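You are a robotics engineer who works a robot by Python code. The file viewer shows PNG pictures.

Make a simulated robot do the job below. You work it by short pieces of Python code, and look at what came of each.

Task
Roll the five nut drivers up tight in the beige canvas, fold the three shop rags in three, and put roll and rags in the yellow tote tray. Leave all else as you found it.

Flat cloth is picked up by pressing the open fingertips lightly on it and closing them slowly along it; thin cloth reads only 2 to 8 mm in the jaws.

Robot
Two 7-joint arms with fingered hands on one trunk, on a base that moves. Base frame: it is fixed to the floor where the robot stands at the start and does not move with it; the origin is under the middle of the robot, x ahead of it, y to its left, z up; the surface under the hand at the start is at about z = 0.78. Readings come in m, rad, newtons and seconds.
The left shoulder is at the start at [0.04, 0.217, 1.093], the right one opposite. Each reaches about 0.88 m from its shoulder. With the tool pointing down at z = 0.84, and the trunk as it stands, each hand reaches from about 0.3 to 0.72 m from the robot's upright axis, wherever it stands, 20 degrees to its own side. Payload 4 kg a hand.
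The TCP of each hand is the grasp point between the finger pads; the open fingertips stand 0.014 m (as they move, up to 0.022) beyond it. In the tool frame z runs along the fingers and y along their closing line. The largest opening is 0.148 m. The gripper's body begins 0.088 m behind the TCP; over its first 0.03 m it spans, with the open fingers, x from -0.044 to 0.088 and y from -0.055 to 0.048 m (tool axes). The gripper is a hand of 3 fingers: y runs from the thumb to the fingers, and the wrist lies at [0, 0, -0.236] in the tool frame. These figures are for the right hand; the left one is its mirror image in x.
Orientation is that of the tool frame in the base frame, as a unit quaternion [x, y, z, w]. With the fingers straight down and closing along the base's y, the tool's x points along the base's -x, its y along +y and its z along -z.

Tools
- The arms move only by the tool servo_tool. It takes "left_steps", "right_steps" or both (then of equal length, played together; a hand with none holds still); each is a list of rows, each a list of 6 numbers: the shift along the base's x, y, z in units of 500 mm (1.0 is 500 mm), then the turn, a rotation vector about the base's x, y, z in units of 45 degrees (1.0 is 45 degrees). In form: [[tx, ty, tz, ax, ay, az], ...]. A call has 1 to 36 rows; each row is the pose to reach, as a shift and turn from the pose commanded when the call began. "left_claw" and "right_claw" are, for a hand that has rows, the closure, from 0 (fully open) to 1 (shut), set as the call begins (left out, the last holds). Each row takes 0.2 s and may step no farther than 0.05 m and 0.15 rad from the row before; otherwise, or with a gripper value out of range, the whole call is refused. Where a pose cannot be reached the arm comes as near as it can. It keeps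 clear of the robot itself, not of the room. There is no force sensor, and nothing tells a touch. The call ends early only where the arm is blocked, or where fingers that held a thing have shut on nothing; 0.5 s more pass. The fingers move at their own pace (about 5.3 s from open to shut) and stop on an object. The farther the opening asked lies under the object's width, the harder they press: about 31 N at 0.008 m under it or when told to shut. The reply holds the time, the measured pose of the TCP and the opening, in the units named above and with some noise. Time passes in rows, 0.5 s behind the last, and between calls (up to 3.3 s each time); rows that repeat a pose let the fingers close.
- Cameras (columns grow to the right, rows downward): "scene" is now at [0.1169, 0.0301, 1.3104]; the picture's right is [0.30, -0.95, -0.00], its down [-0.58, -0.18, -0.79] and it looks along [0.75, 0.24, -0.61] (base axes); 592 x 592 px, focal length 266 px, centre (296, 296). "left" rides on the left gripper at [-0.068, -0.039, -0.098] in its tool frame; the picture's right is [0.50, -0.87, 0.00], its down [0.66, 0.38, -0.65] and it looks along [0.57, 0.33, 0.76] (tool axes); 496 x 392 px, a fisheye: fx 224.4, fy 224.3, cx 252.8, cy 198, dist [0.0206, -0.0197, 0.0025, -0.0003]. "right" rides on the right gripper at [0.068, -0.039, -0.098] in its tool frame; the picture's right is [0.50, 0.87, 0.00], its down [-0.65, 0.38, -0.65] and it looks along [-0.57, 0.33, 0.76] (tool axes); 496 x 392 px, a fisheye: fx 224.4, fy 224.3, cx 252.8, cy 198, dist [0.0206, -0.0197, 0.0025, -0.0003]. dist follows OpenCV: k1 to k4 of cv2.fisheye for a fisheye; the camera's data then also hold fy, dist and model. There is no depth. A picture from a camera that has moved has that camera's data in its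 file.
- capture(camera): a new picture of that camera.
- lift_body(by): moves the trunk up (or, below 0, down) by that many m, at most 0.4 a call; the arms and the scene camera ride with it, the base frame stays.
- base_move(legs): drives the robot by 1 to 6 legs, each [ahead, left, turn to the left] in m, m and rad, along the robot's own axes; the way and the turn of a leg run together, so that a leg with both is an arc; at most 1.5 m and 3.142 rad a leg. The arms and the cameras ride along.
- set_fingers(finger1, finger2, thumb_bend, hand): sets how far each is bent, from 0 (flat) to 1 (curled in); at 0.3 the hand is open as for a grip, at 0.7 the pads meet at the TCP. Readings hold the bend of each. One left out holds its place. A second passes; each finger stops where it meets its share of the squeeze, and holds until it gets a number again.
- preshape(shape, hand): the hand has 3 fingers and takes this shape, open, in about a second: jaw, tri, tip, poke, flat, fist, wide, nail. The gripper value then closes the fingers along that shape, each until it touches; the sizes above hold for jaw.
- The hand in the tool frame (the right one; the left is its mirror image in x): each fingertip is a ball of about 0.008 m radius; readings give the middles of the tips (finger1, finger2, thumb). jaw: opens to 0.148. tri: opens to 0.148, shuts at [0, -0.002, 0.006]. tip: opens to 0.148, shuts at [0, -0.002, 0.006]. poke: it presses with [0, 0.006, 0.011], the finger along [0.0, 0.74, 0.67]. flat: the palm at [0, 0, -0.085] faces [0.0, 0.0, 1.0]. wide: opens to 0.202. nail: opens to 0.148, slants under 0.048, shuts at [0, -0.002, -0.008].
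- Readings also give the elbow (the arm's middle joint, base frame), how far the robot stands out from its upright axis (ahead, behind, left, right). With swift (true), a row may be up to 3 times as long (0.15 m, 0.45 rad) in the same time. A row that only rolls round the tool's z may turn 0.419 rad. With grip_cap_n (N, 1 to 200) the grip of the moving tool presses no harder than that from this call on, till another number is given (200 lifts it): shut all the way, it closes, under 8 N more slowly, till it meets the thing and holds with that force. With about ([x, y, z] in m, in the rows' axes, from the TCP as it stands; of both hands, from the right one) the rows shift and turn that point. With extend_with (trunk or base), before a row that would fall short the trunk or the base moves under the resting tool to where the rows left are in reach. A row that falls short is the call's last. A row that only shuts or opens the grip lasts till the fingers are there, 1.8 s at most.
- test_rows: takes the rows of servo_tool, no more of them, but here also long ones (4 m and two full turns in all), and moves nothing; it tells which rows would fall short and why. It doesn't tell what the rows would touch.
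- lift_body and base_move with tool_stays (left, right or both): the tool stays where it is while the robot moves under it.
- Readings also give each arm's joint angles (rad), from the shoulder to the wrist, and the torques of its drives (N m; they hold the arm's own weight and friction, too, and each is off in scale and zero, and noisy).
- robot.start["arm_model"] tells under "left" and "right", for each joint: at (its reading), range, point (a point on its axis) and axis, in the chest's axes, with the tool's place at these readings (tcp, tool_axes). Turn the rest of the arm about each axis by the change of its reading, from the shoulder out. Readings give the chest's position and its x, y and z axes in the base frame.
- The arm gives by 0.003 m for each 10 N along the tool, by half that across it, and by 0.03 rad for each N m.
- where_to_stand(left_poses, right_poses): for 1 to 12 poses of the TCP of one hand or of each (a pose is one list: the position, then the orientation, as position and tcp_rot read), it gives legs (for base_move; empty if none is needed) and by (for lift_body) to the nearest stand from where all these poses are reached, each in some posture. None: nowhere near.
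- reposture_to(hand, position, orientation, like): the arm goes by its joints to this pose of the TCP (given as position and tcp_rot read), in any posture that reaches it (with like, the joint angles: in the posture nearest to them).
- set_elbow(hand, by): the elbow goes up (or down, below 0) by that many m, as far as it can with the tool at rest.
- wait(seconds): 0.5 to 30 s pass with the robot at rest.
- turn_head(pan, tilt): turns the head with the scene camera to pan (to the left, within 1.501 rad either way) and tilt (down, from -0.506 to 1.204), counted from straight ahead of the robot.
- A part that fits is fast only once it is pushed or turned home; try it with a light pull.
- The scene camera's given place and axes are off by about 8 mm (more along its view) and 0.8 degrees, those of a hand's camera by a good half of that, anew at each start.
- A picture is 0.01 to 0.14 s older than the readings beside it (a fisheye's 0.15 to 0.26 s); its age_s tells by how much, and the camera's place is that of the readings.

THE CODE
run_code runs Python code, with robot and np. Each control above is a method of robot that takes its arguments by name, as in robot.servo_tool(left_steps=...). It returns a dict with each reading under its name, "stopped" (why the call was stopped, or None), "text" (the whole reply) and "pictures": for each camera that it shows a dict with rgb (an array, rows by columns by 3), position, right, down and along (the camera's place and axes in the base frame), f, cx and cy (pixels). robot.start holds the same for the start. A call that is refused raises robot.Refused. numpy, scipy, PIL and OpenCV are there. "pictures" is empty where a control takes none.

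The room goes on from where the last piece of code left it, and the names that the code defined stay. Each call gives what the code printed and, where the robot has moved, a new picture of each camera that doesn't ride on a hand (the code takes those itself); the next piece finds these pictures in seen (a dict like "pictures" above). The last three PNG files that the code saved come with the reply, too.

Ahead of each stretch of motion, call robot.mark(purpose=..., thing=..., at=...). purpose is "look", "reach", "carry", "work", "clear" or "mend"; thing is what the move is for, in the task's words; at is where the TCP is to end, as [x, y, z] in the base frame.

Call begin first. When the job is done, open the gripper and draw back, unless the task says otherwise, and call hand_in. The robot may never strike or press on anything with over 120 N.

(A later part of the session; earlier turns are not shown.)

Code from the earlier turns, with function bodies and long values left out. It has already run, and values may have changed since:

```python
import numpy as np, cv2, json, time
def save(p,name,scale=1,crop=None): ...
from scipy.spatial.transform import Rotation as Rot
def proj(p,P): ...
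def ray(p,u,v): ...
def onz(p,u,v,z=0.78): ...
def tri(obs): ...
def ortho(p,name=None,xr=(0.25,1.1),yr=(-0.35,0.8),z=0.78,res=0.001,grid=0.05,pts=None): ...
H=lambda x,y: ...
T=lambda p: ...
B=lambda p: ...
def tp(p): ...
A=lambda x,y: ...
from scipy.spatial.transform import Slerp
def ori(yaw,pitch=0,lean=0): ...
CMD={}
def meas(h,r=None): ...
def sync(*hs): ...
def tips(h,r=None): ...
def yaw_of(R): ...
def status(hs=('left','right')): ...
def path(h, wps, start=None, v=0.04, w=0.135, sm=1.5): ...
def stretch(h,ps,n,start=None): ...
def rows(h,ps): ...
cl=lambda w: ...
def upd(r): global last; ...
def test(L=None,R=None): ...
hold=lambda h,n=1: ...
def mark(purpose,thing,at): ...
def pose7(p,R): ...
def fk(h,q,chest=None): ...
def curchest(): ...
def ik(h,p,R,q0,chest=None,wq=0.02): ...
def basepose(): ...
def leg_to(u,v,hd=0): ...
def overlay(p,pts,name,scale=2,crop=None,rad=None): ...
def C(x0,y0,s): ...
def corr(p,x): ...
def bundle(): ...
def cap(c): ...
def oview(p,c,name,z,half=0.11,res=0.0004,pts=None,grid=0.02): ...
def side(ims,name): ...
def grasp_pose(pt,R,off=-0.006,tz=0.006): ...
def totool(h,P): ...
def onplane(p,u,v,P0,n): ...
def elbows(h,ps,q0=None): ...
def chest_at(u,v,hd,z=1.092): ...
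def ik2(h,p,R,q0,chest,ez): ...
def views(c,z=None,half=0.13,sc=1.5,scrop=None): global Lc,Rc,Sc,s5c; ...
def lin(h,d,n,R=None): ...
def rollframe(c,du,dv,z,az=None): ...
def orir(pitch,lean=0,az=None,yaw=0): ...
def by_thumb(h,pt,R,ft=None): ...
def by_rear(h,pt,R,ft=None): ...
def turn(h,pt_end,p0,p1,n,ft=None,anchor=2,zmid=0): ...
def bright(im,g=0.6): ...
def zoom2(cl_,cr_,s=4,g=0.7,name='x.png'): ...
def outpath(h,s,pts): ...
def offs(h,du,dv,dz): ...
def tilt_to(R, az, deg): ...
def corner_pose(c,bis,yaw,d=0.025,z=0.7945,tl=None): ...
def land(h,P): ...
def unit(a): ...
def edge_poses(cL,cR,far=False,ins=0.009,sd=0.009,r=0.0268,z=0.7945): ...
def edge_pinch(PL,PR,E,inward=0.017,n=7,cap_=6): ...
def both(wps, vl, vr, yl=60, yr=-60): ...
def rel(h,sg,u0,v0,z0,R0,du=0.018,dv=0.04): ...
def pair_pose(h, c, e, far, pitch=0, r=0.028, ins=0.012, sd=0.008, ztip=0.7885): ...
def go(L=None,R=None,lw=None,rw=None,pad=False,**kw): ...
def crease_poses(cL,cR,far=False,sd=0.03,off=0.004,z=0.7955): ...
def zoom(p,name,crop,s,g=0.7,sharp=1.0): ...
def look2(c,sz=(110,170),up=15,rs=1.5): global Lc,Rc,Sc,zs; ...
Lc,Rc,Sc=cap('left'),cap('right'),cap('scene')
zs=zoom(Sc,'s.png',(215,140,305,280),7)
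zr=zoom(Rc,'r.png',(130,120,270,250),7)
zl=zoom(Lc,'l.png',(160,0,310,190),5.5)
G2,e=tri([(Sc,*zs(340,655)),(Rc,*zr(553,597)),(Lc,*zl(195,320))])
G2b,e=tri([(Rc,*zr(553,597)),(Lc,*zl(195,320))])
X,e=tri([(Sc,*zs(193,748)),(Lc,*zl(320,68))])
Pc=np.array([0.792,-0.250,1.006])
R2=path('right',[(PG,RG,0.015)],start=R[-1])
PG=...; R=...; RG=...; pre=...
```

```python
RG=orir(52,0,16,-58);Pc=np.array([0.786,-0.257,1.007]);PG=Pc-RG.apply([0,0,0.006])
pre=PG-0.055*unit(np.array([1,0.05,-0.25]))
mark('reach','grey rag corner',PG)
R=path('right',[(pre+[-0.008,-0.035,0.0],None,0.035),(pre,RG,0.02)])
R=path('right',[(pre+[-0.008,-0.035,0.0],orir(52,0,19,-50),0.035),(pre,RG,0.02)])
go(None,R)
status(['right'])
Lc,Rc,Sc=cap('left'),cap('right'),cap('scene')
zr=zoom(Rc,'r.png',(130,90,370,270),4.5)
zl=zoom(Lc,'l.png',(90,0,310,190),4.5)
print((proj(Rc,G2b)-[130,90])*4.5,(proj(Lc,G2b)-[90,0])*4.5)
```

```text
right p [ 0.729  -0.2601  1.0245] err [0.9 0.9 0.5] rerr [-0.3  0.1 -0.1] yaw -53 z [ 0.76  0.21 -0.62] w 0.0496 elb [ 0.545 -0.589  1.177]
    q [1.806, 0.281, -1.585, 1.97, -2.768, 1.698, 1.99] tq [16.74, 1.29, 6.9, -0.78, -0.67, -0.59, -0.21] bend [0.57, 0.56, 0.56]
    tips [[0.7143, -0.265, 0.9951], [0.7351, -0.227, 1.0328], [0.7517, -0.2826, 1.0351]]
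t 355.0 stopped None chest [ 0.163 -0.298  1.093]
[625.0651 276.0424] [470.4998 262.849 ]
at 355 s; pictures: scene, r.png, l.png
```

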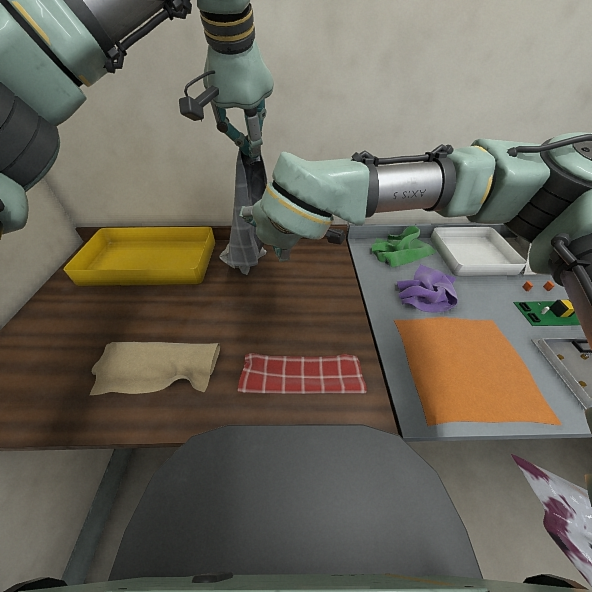

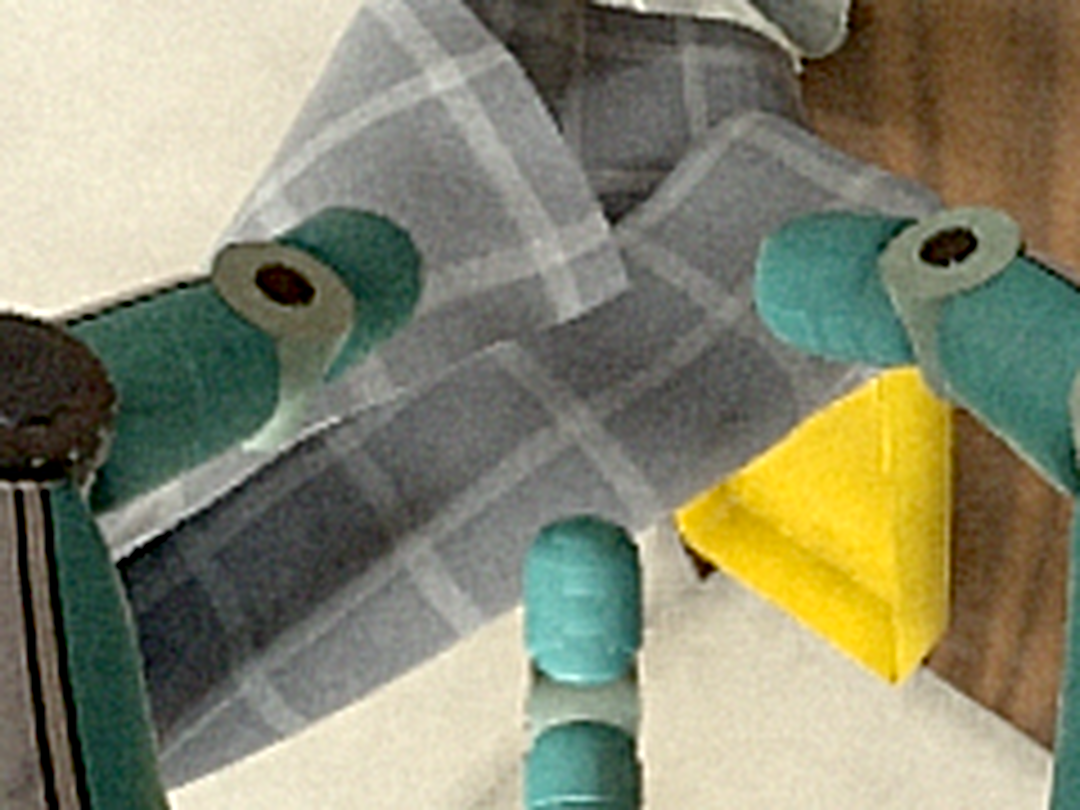

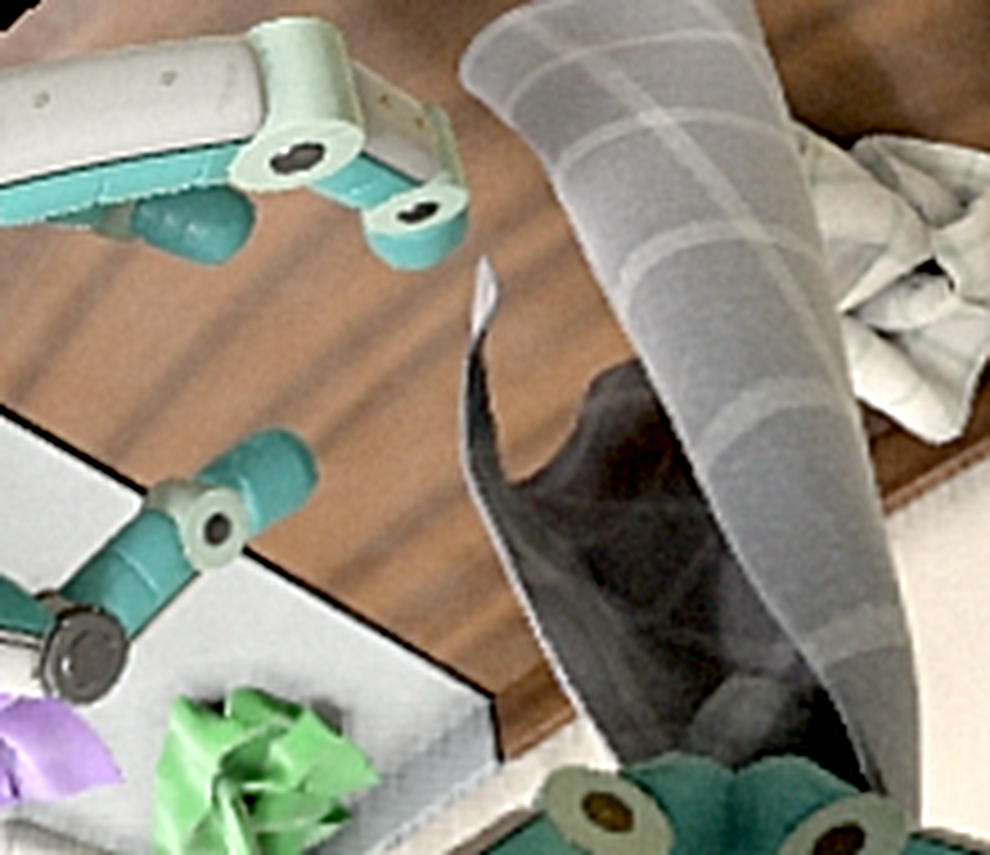

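```python
PG=PG+[0,-0.003,0]
go(None,path('right',[(PG,RG,0.016)]))
Lc=cap('left');zl=zoom(Lc,'l.png',(90,0,310,190),4)
go(None,hold('right',1),rw=0,grip_cap_n=14)
status(['right'])
Lc,Rc,Sc=cap('left'),cap('right'),cap('scene')
zr=zoom(Rc,'r.png',(130,70,370,270),4)
zl=zoom(Lc,'l2.png',(90,0,310,190),4)
```

```text
right p [ 0.7817 -0.2609  1.011 ] err [0.3 0.4 0.3] rerr [-0.3  0.1 -0.1] yaw -53 z [ 0.76  0.21 -0.62] w 0.0 elb [ 0.548 -0.586  1.166]
    q [1.782, 0.271, -1.63, 1.785, -2.704, 1.511, 1.957] tq [18.65, 0.79, 6.73, -1.62, -0.63, -0.52, -0.03] bend [0.7, 0.67, 0.7]
    tips [[0.7831, -0.2607, 1.0014], [0.7873, -0.2482, 1.0092], [0.7902, -0.2634, 1.0094]]
t 359.9 stopped None chest [ 0.163 -0.298  1.092]
at 360 s; pictures: scene, l.png, r.png, l2.png
```

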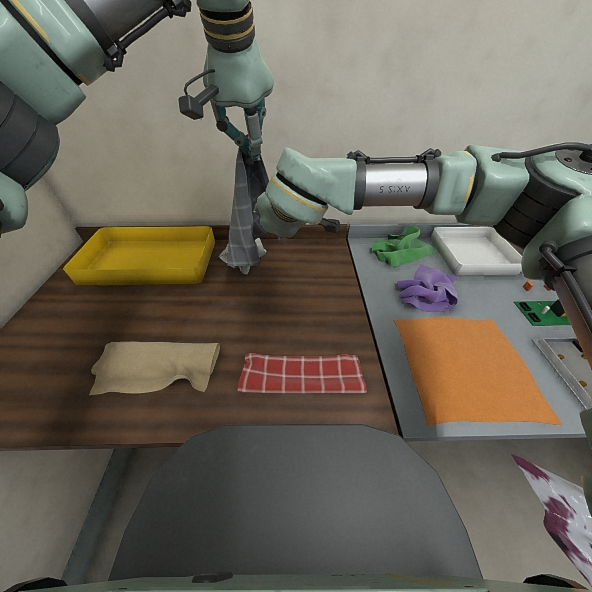

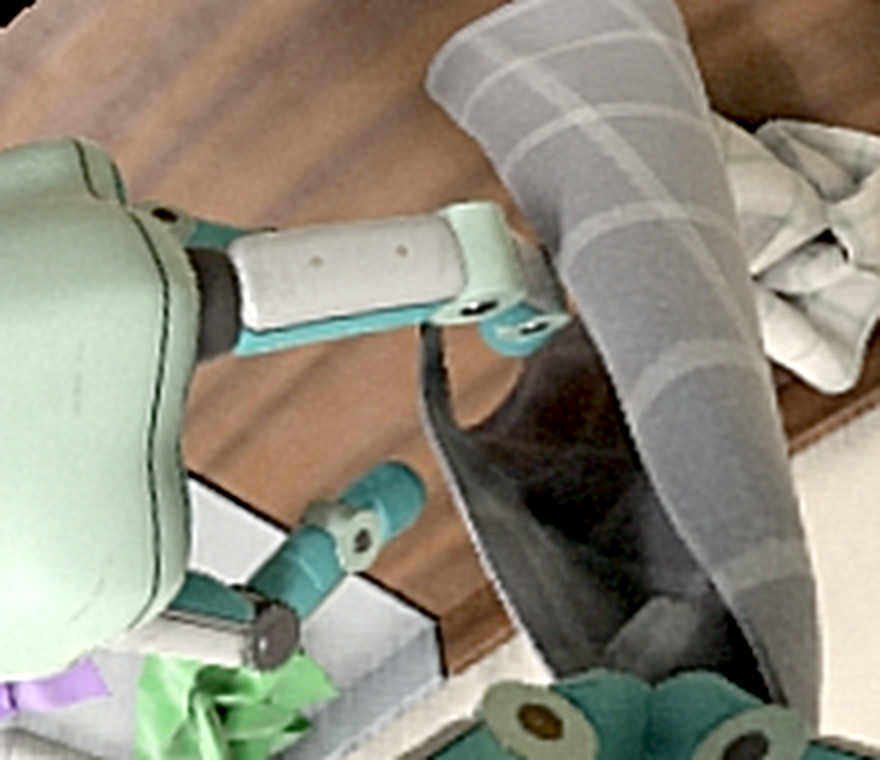

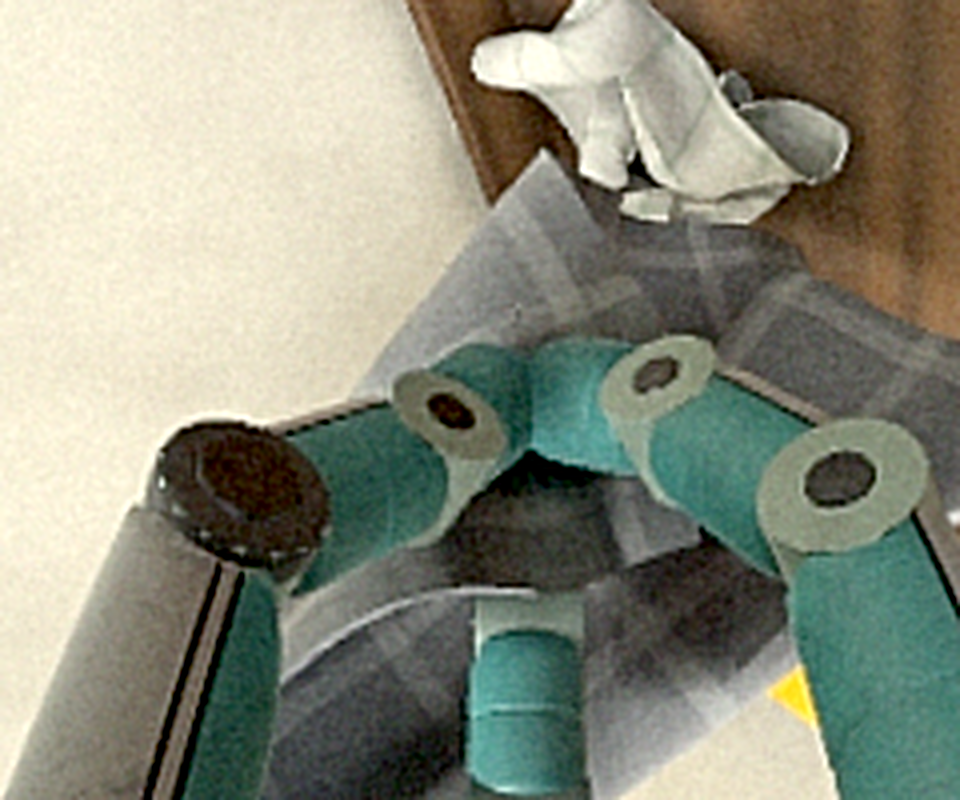

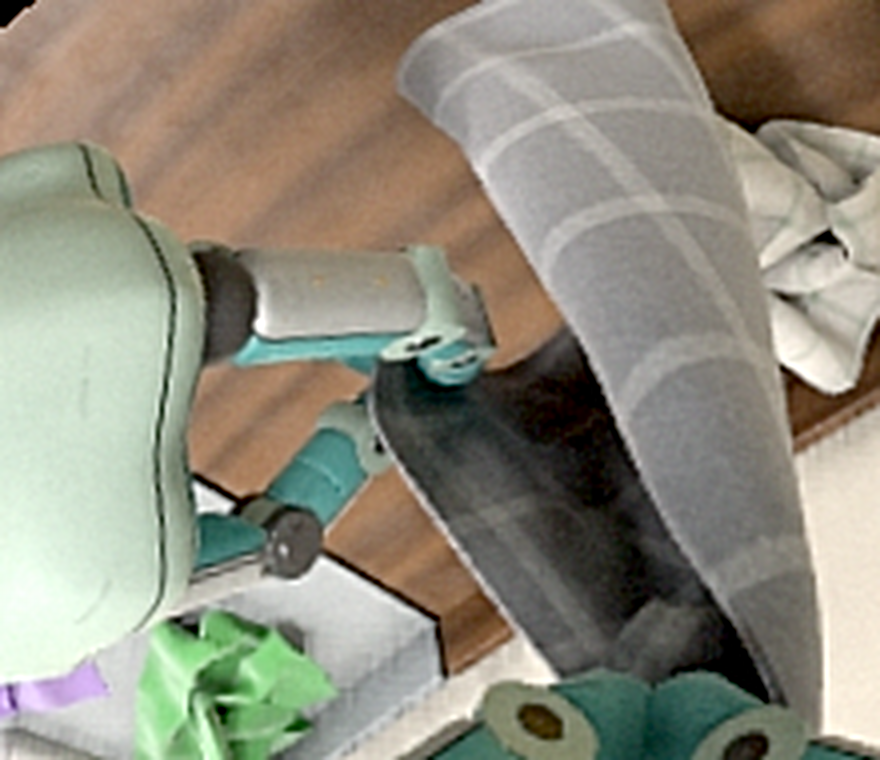

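```python
VC=-0.32
plf=np.array([0.64,VC+0.092,1.055]);prf=np.array([0.64,VC-0.092,1.055])
def lin2(wl,wr,n):
    # two hands with common timing; waypoints (pos,rot); smooth
    out=[]
    for h,w in(('left',wl),('right',wr)):
        P=np.array([CMD[h][0]]+[x[0] for x in w],float);Rs=Rot.concatenate([CMD[h][1]]+[x[1] for x in w]);t=np.r_[0,np.cumsum(n)];sl=Slerp(t,Rs);sm=2.0
        N=int(np.ceil(t[-1]+sm));o=[]
        for i in range(1,N+1):
            tt=np.clip(i/N*(t[-1]+sm)-np.linspace(0,sm,9),0,t[-1])
            o.append((np.array([np.interp(tt,t,P[:,k]).mean() for k in range(3)]),sl(tt).mean()))
        o[-1]=(P[-1],Rs[-1]);out.append(o)
    return out
L,R=lin2([((0.73,-0.222,1.125),ori(35,16)),(plf,ori(-30,0))],[((0.725,-0.355,1.03),orir(30,0,8,-15)),(prf,ori(30,0))],[8,10])
print([round(float(np.linalg.norm(a[0]-b[0])),3) for a,b in zip(L,R)])
print(elbows('left',L)[::4].round(2));print(elbows('right',R)[::4].round(2));r=test(L,R)
```

```text
[0.143, 0.142, 0.142, 0.143, 0.145, 0.148, 0.152, 0.157, 0.161, 0.162, 0.162, 0.163, 0.164, 0.165, 0.168, 0.171, 0.175, 0.179, 0.183, 0.184]
[[ 0.53 -0.03  1.24  0.    0.    1.97  0.23 -1.35  1.13 -2.45  2.2   1.57]
 [ 0.53 -0.02  1.24  0.    0.    1.99  0.27 -1.4   1.22 -2.34  2.2   1.23]
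 [ 0.52 -0.    1.25  0.    0.    2.01  0.3  -1.46  1.3  -2.23  2.2   0.86]
 [ 0.52  0.01  1.24  0.    0.    1.99  0.35 -1.47  1.42 -2.11  2.18  0.5 ]
 [ 0.52  0.02  1.23  0.    0.    1.98  0.37 -1.51  1.51 -2.    2.18  0.13]]
[[ 0.55 -0.59  1.16  0.    0.    1.78  0.28 -1.63  1.77 -2.68  1.49  1.92]
 [ 0.53 -0.62  1.2   0.    0.    1.89  0.36 -1.66  1.79 -2.37  1.5   1.51]
 [ 0.51 -0.63  1.24  0.    0.    2.01  0.4  -1.72  1.77 -2.13  1.58  1.05]
 [ 0.5  -0.65  1.25  0.    0.    2.06  0.45 -1.73  1.71 -1.89  1.67  0.6 ]
 [ 0.49 -0.65  1.26  0.    0.    2.12  0.45 -1.77  1.63 -1.73  1.83  0.16]]
every row is in reach
left fingertips at the last pose, as now bent (base frame): [[0.672, 0.056, 1.047], [0.676, 0.041, 1.047], [0.682, 0.051, 1.049]]
right fingertips at the last pose, as now bent (base frame): [[0.755, -0.123, 1.049], [0.741, -0.117, 1.048], [0.755, -0.113, 1.049]]
at 361 s; pictures: scene
```

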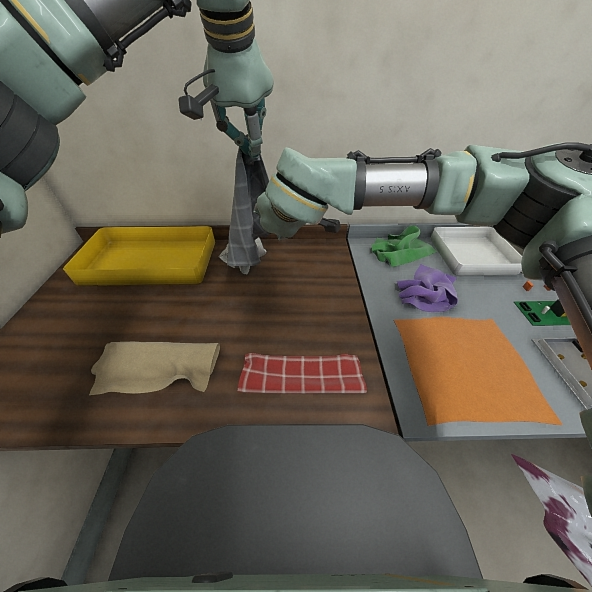

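```python
mark('work','grey rag, spread it',plf)
L,R=lin2([((0.73,-0.222,1.135),ori(35,16)),(plf,ori(-30,0))],[((0.725,-0.357,1.045),orir(30,0,8,-15)),(prf,ori(30,0))],[8,10])
go(L,R)
status(['left','right'])
look2([0.64,VC,1.05],(200,170),30)
```

```text
left p [ 0.6401 -0.2275  1.0551] err [0.1 0.5 0.1] rerr [-0.1 -0.1  0.1] yaw -30 z [ 0. -0. -1.] w 0.0 elb [0.521 0.022 1.233]
    q [1.976, 0.375, -1.531, 1.576, -1.955, 2.173, -0.035] tq [14.44, 0.59, 6.7, -2.94, -0.25, -0.03, -0.03] bend [0.7, 0.68, 0.7]
    tips [[0.6373, -0.2213, 1.0475], [0.6336, -0.2345, 1.0463], [0.6441, -0.2298, 1.0487]]
right p [ 0.6412 -0.4119  1.0557] err [1.2 0.1 0.7] rerr [ 0.1 -0.2 -0.1] yaw 30 z [ 0.  0. -1.] w 0.0 elb [ 0.484 -0.648  1.277]
    q [2.155, 0.443, -1.813, 1.611, -1.674, 1.916, -0.04] tq [17.83, -1.08, 4.76, -2.75, 0.05, -0.11, -0.13] bend [0.7, 0.68, 0.7]
    tips [[0.6412, -0.4186, 1.0487], [0.632, -0.4094, 1.047], [0.6461, -0.4087, 1.0489]]
t 365.3 stopped None chest [ 0.162 -0.299  1.093]
at 365 s; pictures: scene, s.png, h.png
```

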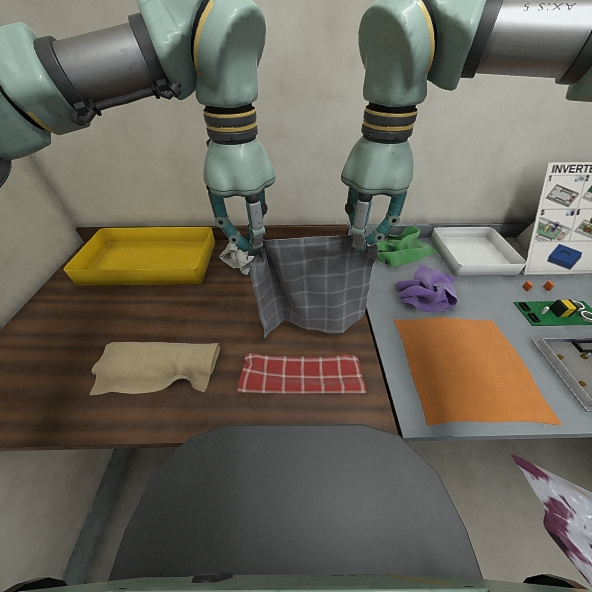

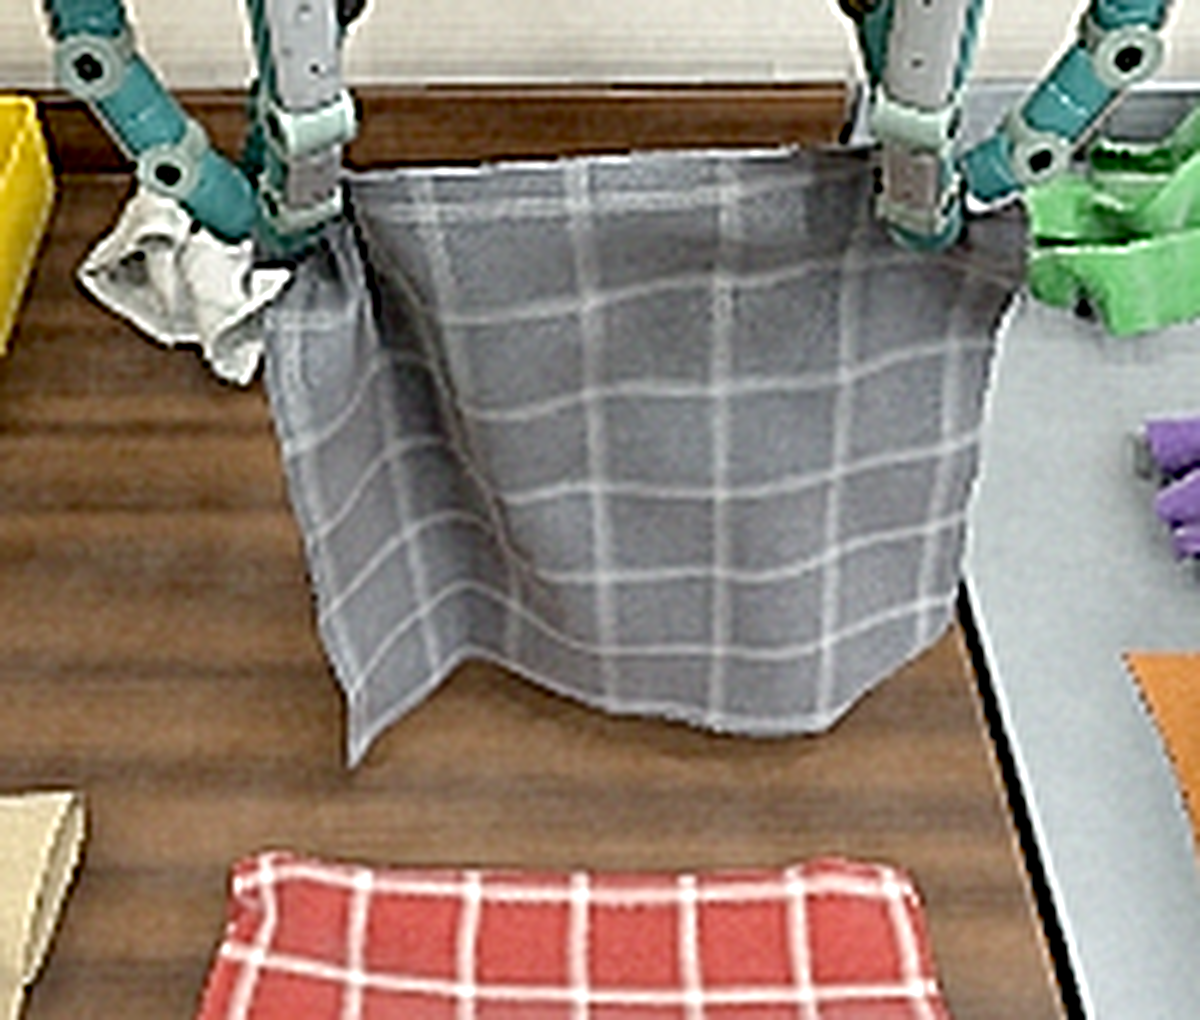

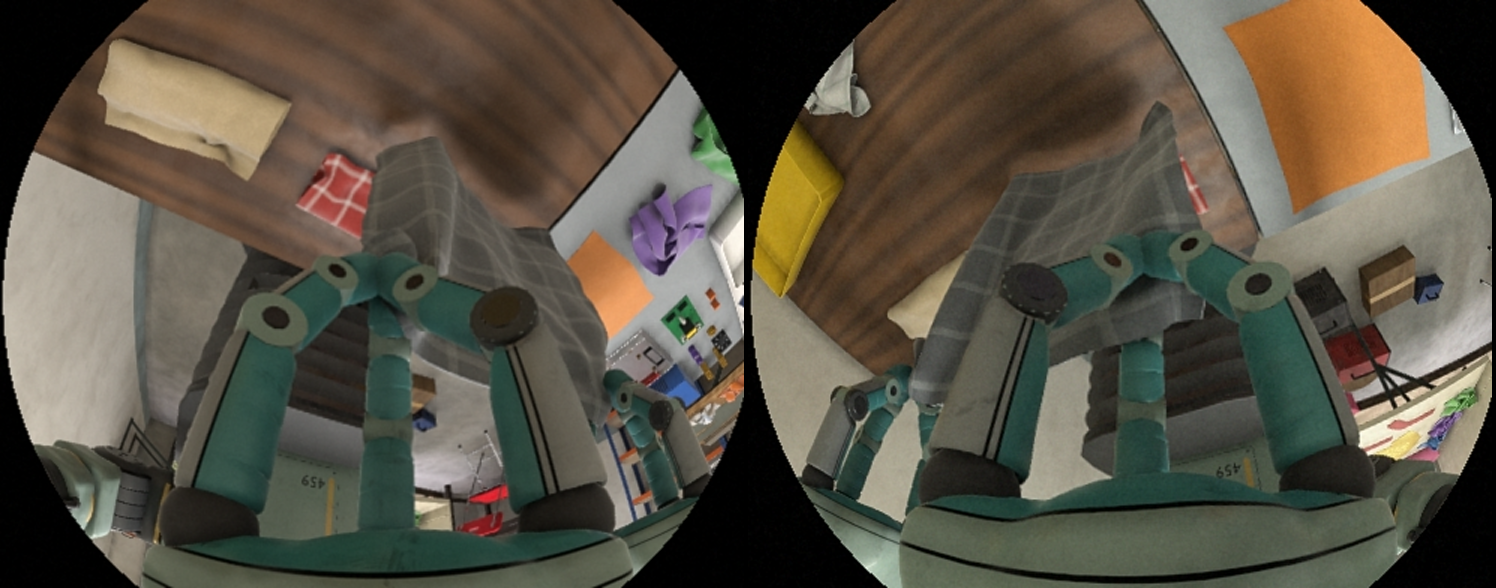

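```python
hl=lambda x,y:((x+.5)/1.5-.5,(y+.5)/1.5-.5);hr=lambda x,y:((x-752+.5)/1.5-.5,(y+.5)/1.5-.5)
for nm,o in [('apex',[(Sc,*zs(470,655)),(Lc,*hl(438,137))]),('apex2',[(Sc,*zs(470,655)),(Rc,*hr(1008,178))]),('G4',[(Sc,*zs(355,765)),(Lc,*hl(378,152))]),('G3',[(Sc,*zs(952,632)),(Rc,*hr(1160,101))]),('G3L',[(Sc,*zs(952,632)),(Lc,*hl(552,230))])]:
    X,e=tri(o);print(nm,X.round(3),e)
for p in [(355,765),(470,655),(615,712),(720,727),(825,732),(952,632)]: print(p,[onz(Sc,*zs(*p),z).round(3)[:2] for z in (0.81,0.825)])
```

```text
apex [ 0.666 -0.275  0.818] [array([ 0., -0.]), array([-0.1, -0. ])]
apex2 [ 0.67 -0.27  0.82] [array([-2.1, -1.5]), array([ 3.5, -0.9])]
G4 [ 0.62  -0.234  0.812] [array([ 0.1, -0. ]), array([-0.1, -0. ])]
G3 [ 0.659 -0.45   0.841] [array([-3. , -0.7]), array([ 4.9, -0.7])]
G3L [ 0.659 -0.454  0.832] [array([-2. ,  1.6]), array([3. , 1.3])]
(355, 765) [array([ 0.621, -0.234]), array([ 0.61 , -0.236])]
(470, 655) [array([ 0.673, -0.275]), array([ 0.661, -0.276])]
(615, 712) [array([ 0.644, -0.331]), array([ 0.633, -0.33 ])]
(720, 727) [array([ 0.637, -0.37 ]), array([ 0.626, -0.368])]
(825, 732) [array([ 0.634, -0.409]), array([ 0.623, -0.406])]
(952, 632) [array([ 0.683, -0.467]), array([ 0.67 , -0.461])]
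at 365 s; pictures: none, as the robot has not moved
```

```python
vl,vr=VC+0.092,VC-0.092
mark('work','grey rag, lay it flat',[0.86,vl,0.815])
L,R=both([(0.665,1.02,2,0.022),(0.77,0.915,12,0.025),(0.845,0.84,22,0.02),(0.865,0.816,25,0.015)],vl,vr,-30,30)
r=test(L,R);print(len(L))
if 'every row' in r['text']:
    go(L,R);status(['left','right']);views([0.74,VC],0.79)
    ortho(Sc,'o.png',xr=(0.56,0.94),yr=(-0.52,-0.12),z=0.783,res=0.0005,grid=0.02)
```

```text
every row is in reach
left fingertips at the last pose, as now bent (base frame): [[0.881, 0.149, 0.808], [0.884, 0.135, 0.805], [0.889, 0.143, 0.812]]
right fingertips at the last pose, as now bent (base frame): [[0.964, -0.03, 0.81], [0.951, -0.025, 0.805], [0.963, -0.02, 0.812]]
17
left p [ 0.8651 -0.2279  0.8155] err [ 0.1  0.1 -0.5] rerr [-0.1 -0.1  0. ] yaw -32 z [ 0.42 -0.   -0.91] w 0.0 elb [ 0.56  -0.034  1.062]
    q [1.487, 0.22, -1.623, 1.091, -2.379, 1.421, 0.037] tq [18.88, 1.36, 6.03, -0.8, -0.77, -0.18, 0.09] bend [0.7, 0.68, 0.7]
    tips [[0.8658, -0.2218, 0.8074], [0.8631, -0.2349, 0.8044], [0.8694, -0.2295, 0.8119]]
right p [ 0.8657 -0.4118  0.8168] err [0.7 0.2 0.8] rerr [-0.1 -0.2 -0.2] yaw 32 z [ 0.43 -0.   -0.9 ] w 0.0 elb [ 0.555 -0.589  1.1  ]
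    q [1.614, 0.278, -1.887, 1.138, -2.117, 1.218, 0.12] tq [21.73, 1.42, 5.8, -1.54, -0.25, -0.46, -0.07] bend [0.7, 0.67, 0.7]
    tips [[0.8681, -0.4191, 0.8103], [0.861, -0.4093, 0.805], [0.873, -0.4087, 0.8127]]
t 370.2 stopped None chest [ 0.163 -0.299  1.093]
at 370 s; pictures: scene, h.png, s.png, o.png
```

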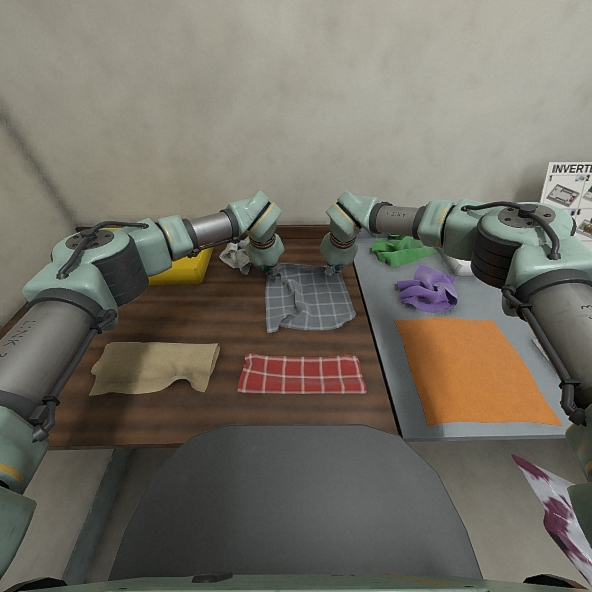

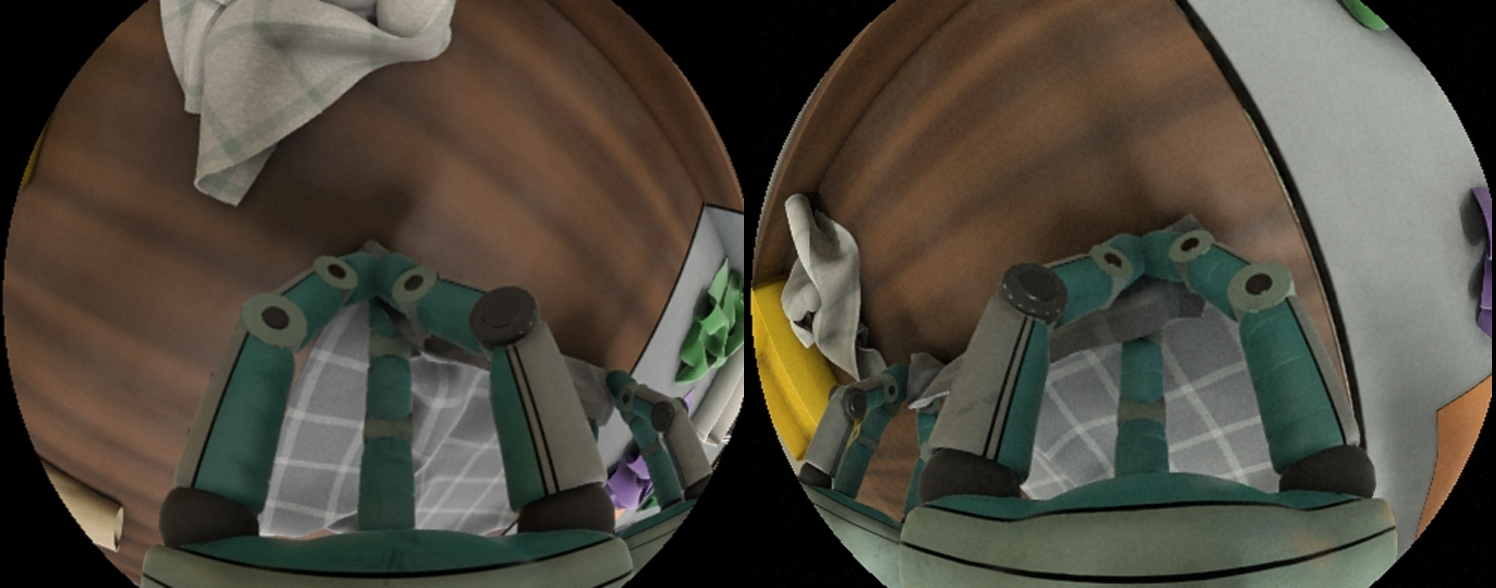

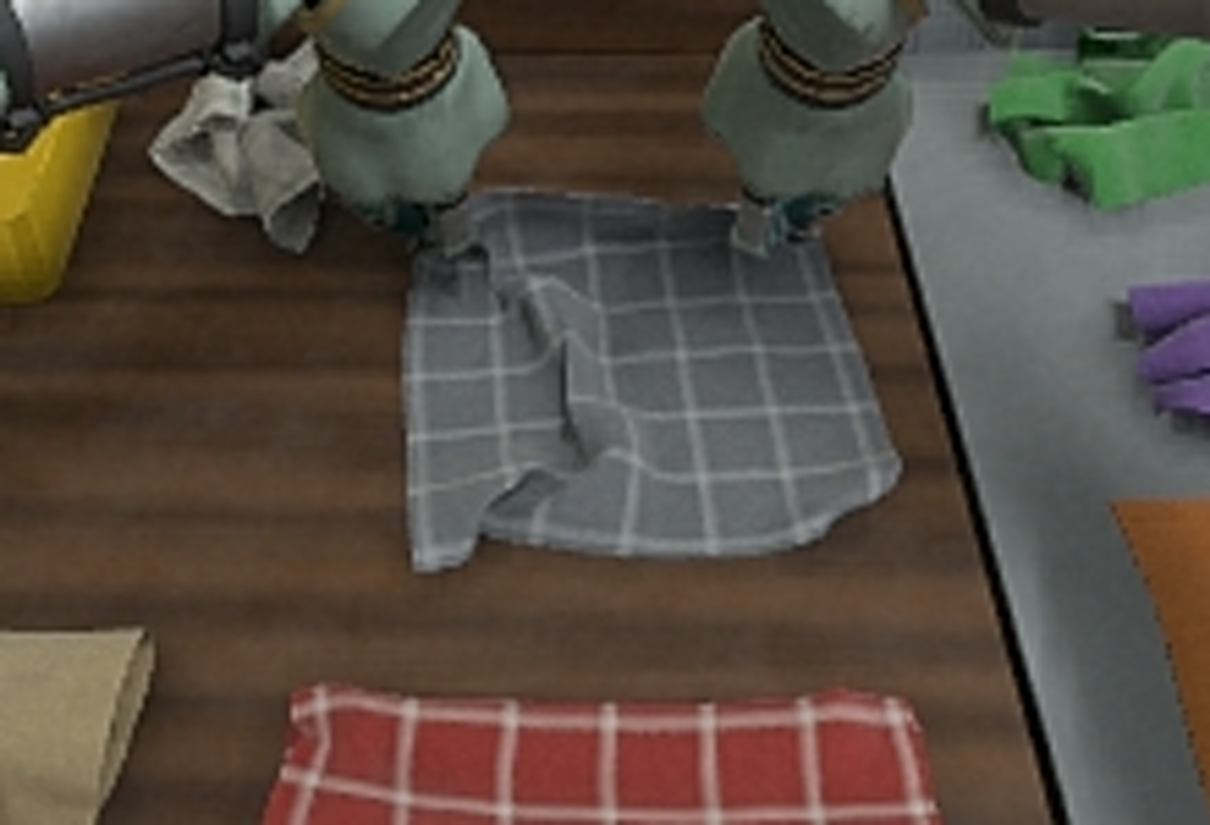

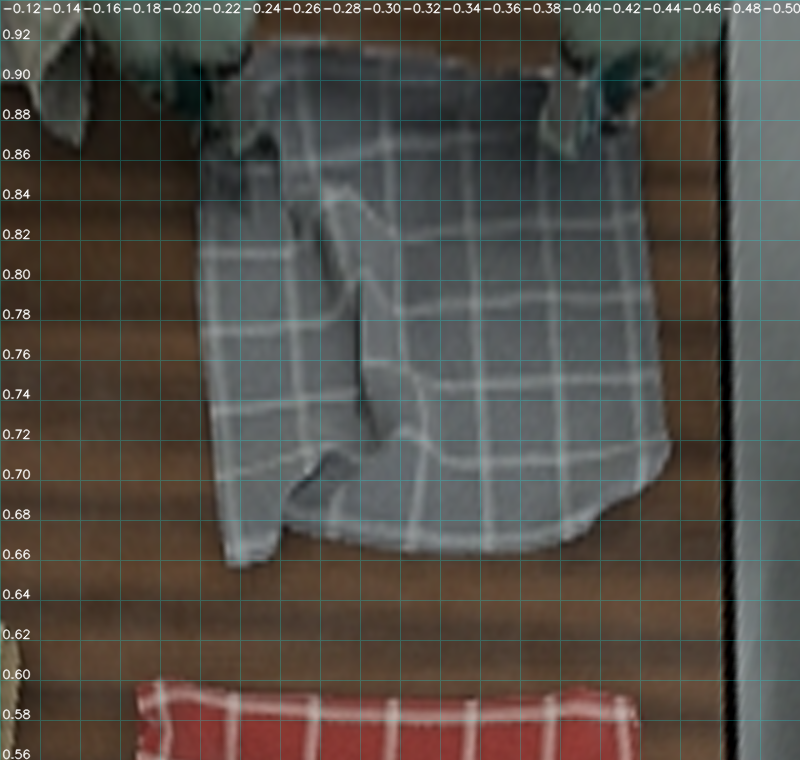

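```python
mark('work','grey rag, fold the first third',[0.77,vl,0.812])
L,R=both([(0.85,0.833,30,0.012),(0.815,0.840,36,0.012),(0.785,0.828,40,0.012),(0.768,0.812,40,0.010)],vl,vr,-30,30)
r=test(L,R);print(len(L))
if 'every row' in r['text']:
    go(L,R);status(['left','right']);views([0.74,VC],0.79)
    ortho(Sc,'o.png',xr=(0.56,0.94),yr=(-0.52,-0.12),z=0.783,res=0.0005,grid=0.02)
```

```text
every row is in reach
left fingertips at the last pose, as now bent (base frame): [[0.794, 0.11, 0.804], [0.798, 0.096, 0.801], [0.8, 0.104, 0.81]]
right fingertips at the last pose, as now bent (base frame): [[0.876, -0.07, 0.807], [0.865, -0.063, 0.8], [0.875, -0.059, 0.81]]
12
left p [ 0.7677 -0.2277  0.8124] err [-0.3  0.3  0.4] rerr [-0.1  0.1  0. ] yaw -37 z [ 0.64 -0.   -0.77] w 0.0 elb [0.548 0.029 1.087]
    q [1.578, 0.391, -1.904, 1.815, -2.815, 1.473, 0.74] tq [16.09, 0.45, 6.98, -1.75, -0.83, -0.12, -0.04] bend [0.7, 0.68, 0.7]
    tips [[0.7702, -0.2218, 0.8037], [0.7685, -0.2347, 0.8011], [0.7727, -0.2293, 0.81]]
right p [ 0.7684 -0.4119  0.8124] err [0.4 0.1 0.4] rerr [-0.1 -0.1 -0.3] yaw 37 z [ 0.64 -0.   -0.77] w 0.0 elb [ 0.535 -0.654  1.111]
    q [1.66, 0.456, -2.026, 1.854, -2.766, 1.346, 0.82] tq [17.51, -0.2, 6.62, -0.54, -0.53, -0.15, 0.03] bend [0.7, 0.67, 0.7]
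    tips [[0.7724, -0.4192, 0.8068], [0.7669, -0.4095, 0.7998], [0.7765, -0.4088, 0.8103]]
t 373.1 stopped None chest [ 0.163 -0.299  1.093]
at 373 s; pictures: scene, h.png, s.png, o.png
```

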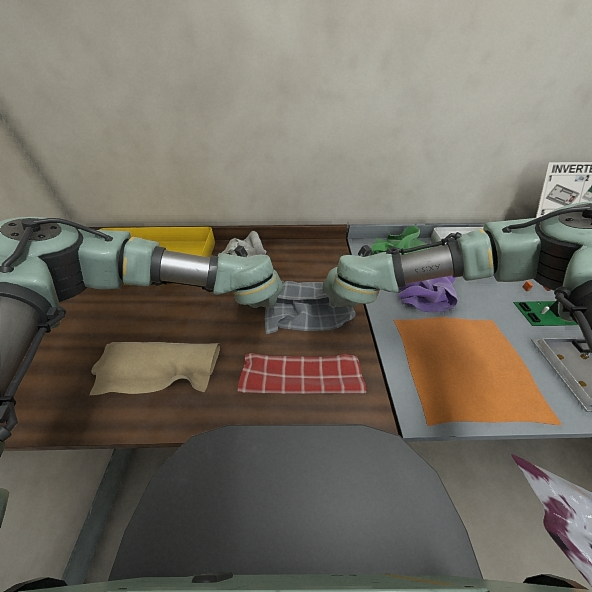

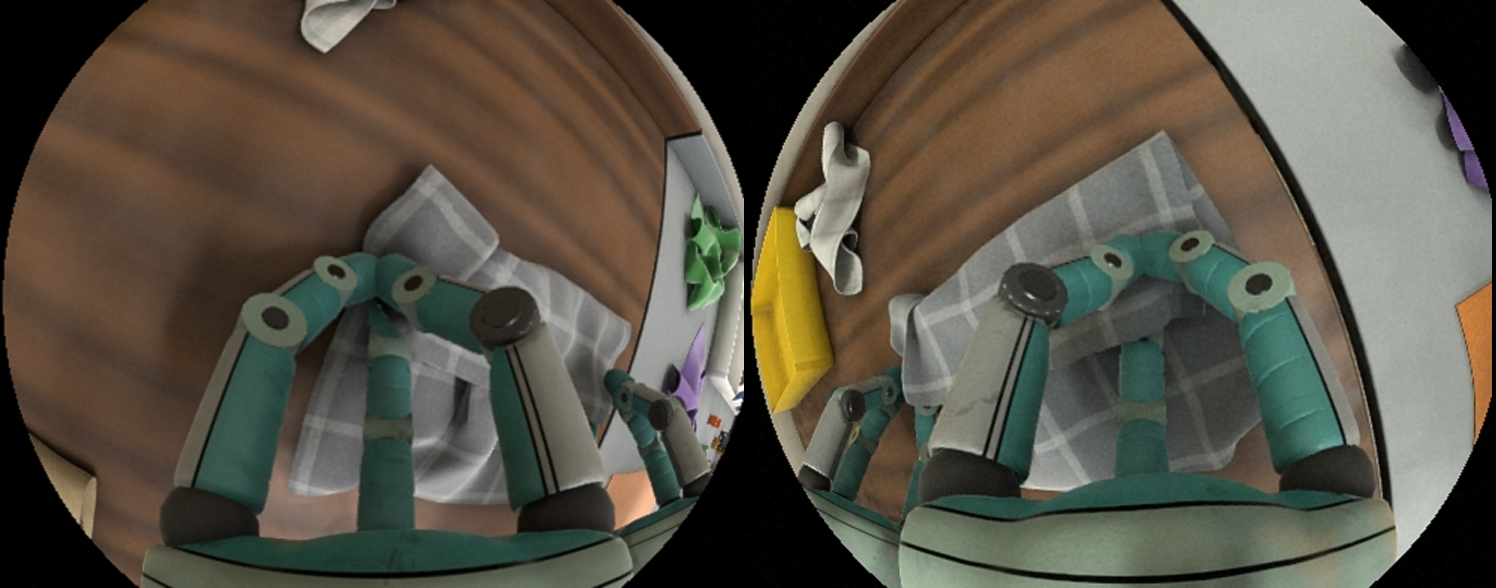

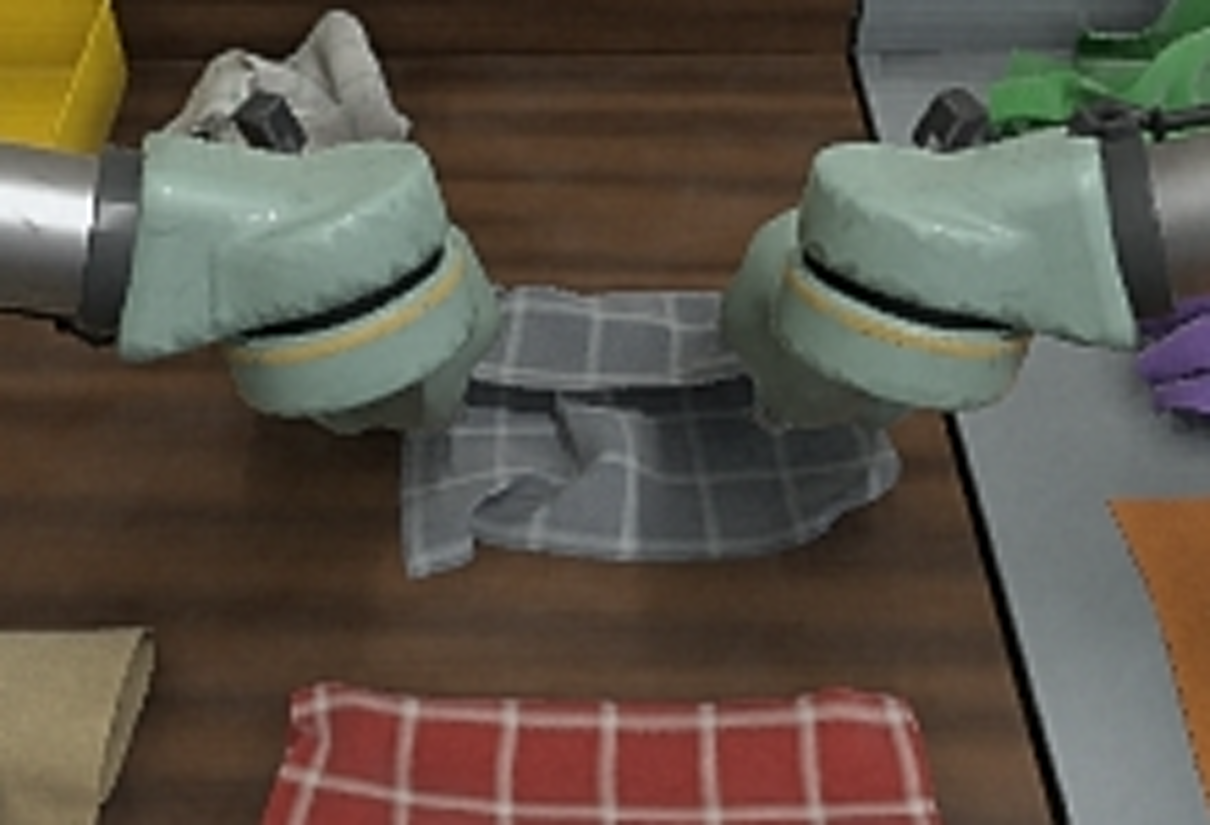

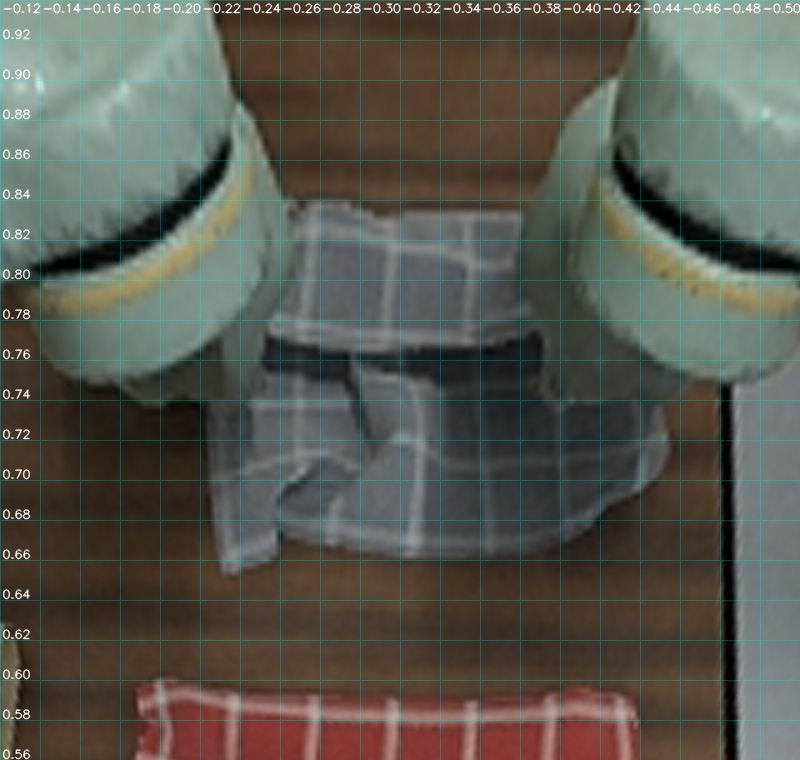

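```python
mark('clear','grey rag',[0.68,vl+0.03,0.86])
L=path('left',[((0.762,vl+0.004,0.816),ori(-30,36),0.003)],sm=0.5)
L=[(np.array([0.768-0.002*i,vl+0.0015*i,0.812+0.001*i]),ori(-30,40-1.0*i)) for i in range(1,5)]
R=[(np.array([0.768-0.002*i,vr-0.0015*i,0.812+0.001*i]),ori(30,40-1.0*i)) for i in range(1,5)]
L+=path('left',[((0.73,vl+0.03,0.822),ori(-25,28),0.014),((0.70,vl+0.035,0.855),ori(10,12),0.02),((0.675,vl+0.025,0.86),ori(60,0),0.02)],start=L[-1],w=0.135)
R+=path('right',[((0.73,vr-0.03,0.822),ori(25,28),0.014),((0.70,vr-0.035,0.855),ori(-10,12),0.02),((0.675,vr-0.02,0.86),ori(-60,0),0.02)],start=R[-1],w=0.135)
r=test(L,R);print(len(L))
if 'every row' in r['text']:
    go(L,R,lw=0.038,rw=0.038);status(['left','right']);views([0.74,VC],0.79)
    ortho(Sc,'o.png',xr=(0.56,0.94),yr=(-0.52,-0.12),z=0.783,res=0.0005,grid=0.02)
```

```text
every row is in reach
left fingertips at the last pose, as now bent (base frame): [[0.696, 0.083, 0.852], [0.709, 0.085, 0.851], [0.7, 0.091, 0.855]]
right fingertips at the last pose, as now bent (base frame): [[0.786, -0.123, 0.854], [0.791, -0.11, 0.853], [0.796, -0.124, 0.854]]
20
left p [ 0.6749 -0.2025  0.8604] err [-0.1  0.5  0.4] rerr [ 0.2  0.1 -0.4] yaw 60 z [-0.  0. -1.] w 0.0387 elb [0.542 0.045 1.087]
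    q [1.55, 0.443, -1.517, 1.642, -2.241, 1.976, 1.595] tq [15.92, 1.65, 7.51, -1.19, -0.27, 0.18, -0.04] bend [0.6, 0.6, 0.6]
    tips [[0.6482, -0.2027, 0.8544], [0.6872, -0.2262, 0.8537], [0.6891, -0.1799, 0.8544]]
right p [ 0.6756 -0.4318  0.8604] err [0.6 0.2 0.4] rerr [-0.2  0.2  0.1] yaw -60 z [-0. -0. -1.] w 0.0362 elb [ 0.527 -0.669  1.122]
    q [1.67, 0.51, -1.702, 1.662, -2.054, 1.791, 1.623] tq [18.29, 0.05, 6.71, -1.2, 0.07, -0.01, -0.03] bend [0.6, 0.6, 0.6]
    tips [[0.6491, -0.4323, 0.8549], [0.6893, -0.4078, 0.8548], [0.6895, -0.4549, 0.8544]]
t 377.6 stopped None chest [ 0.163 -0.299  1.092]
at 378 s; pictures: scene, h.png, s.png, o.png
```

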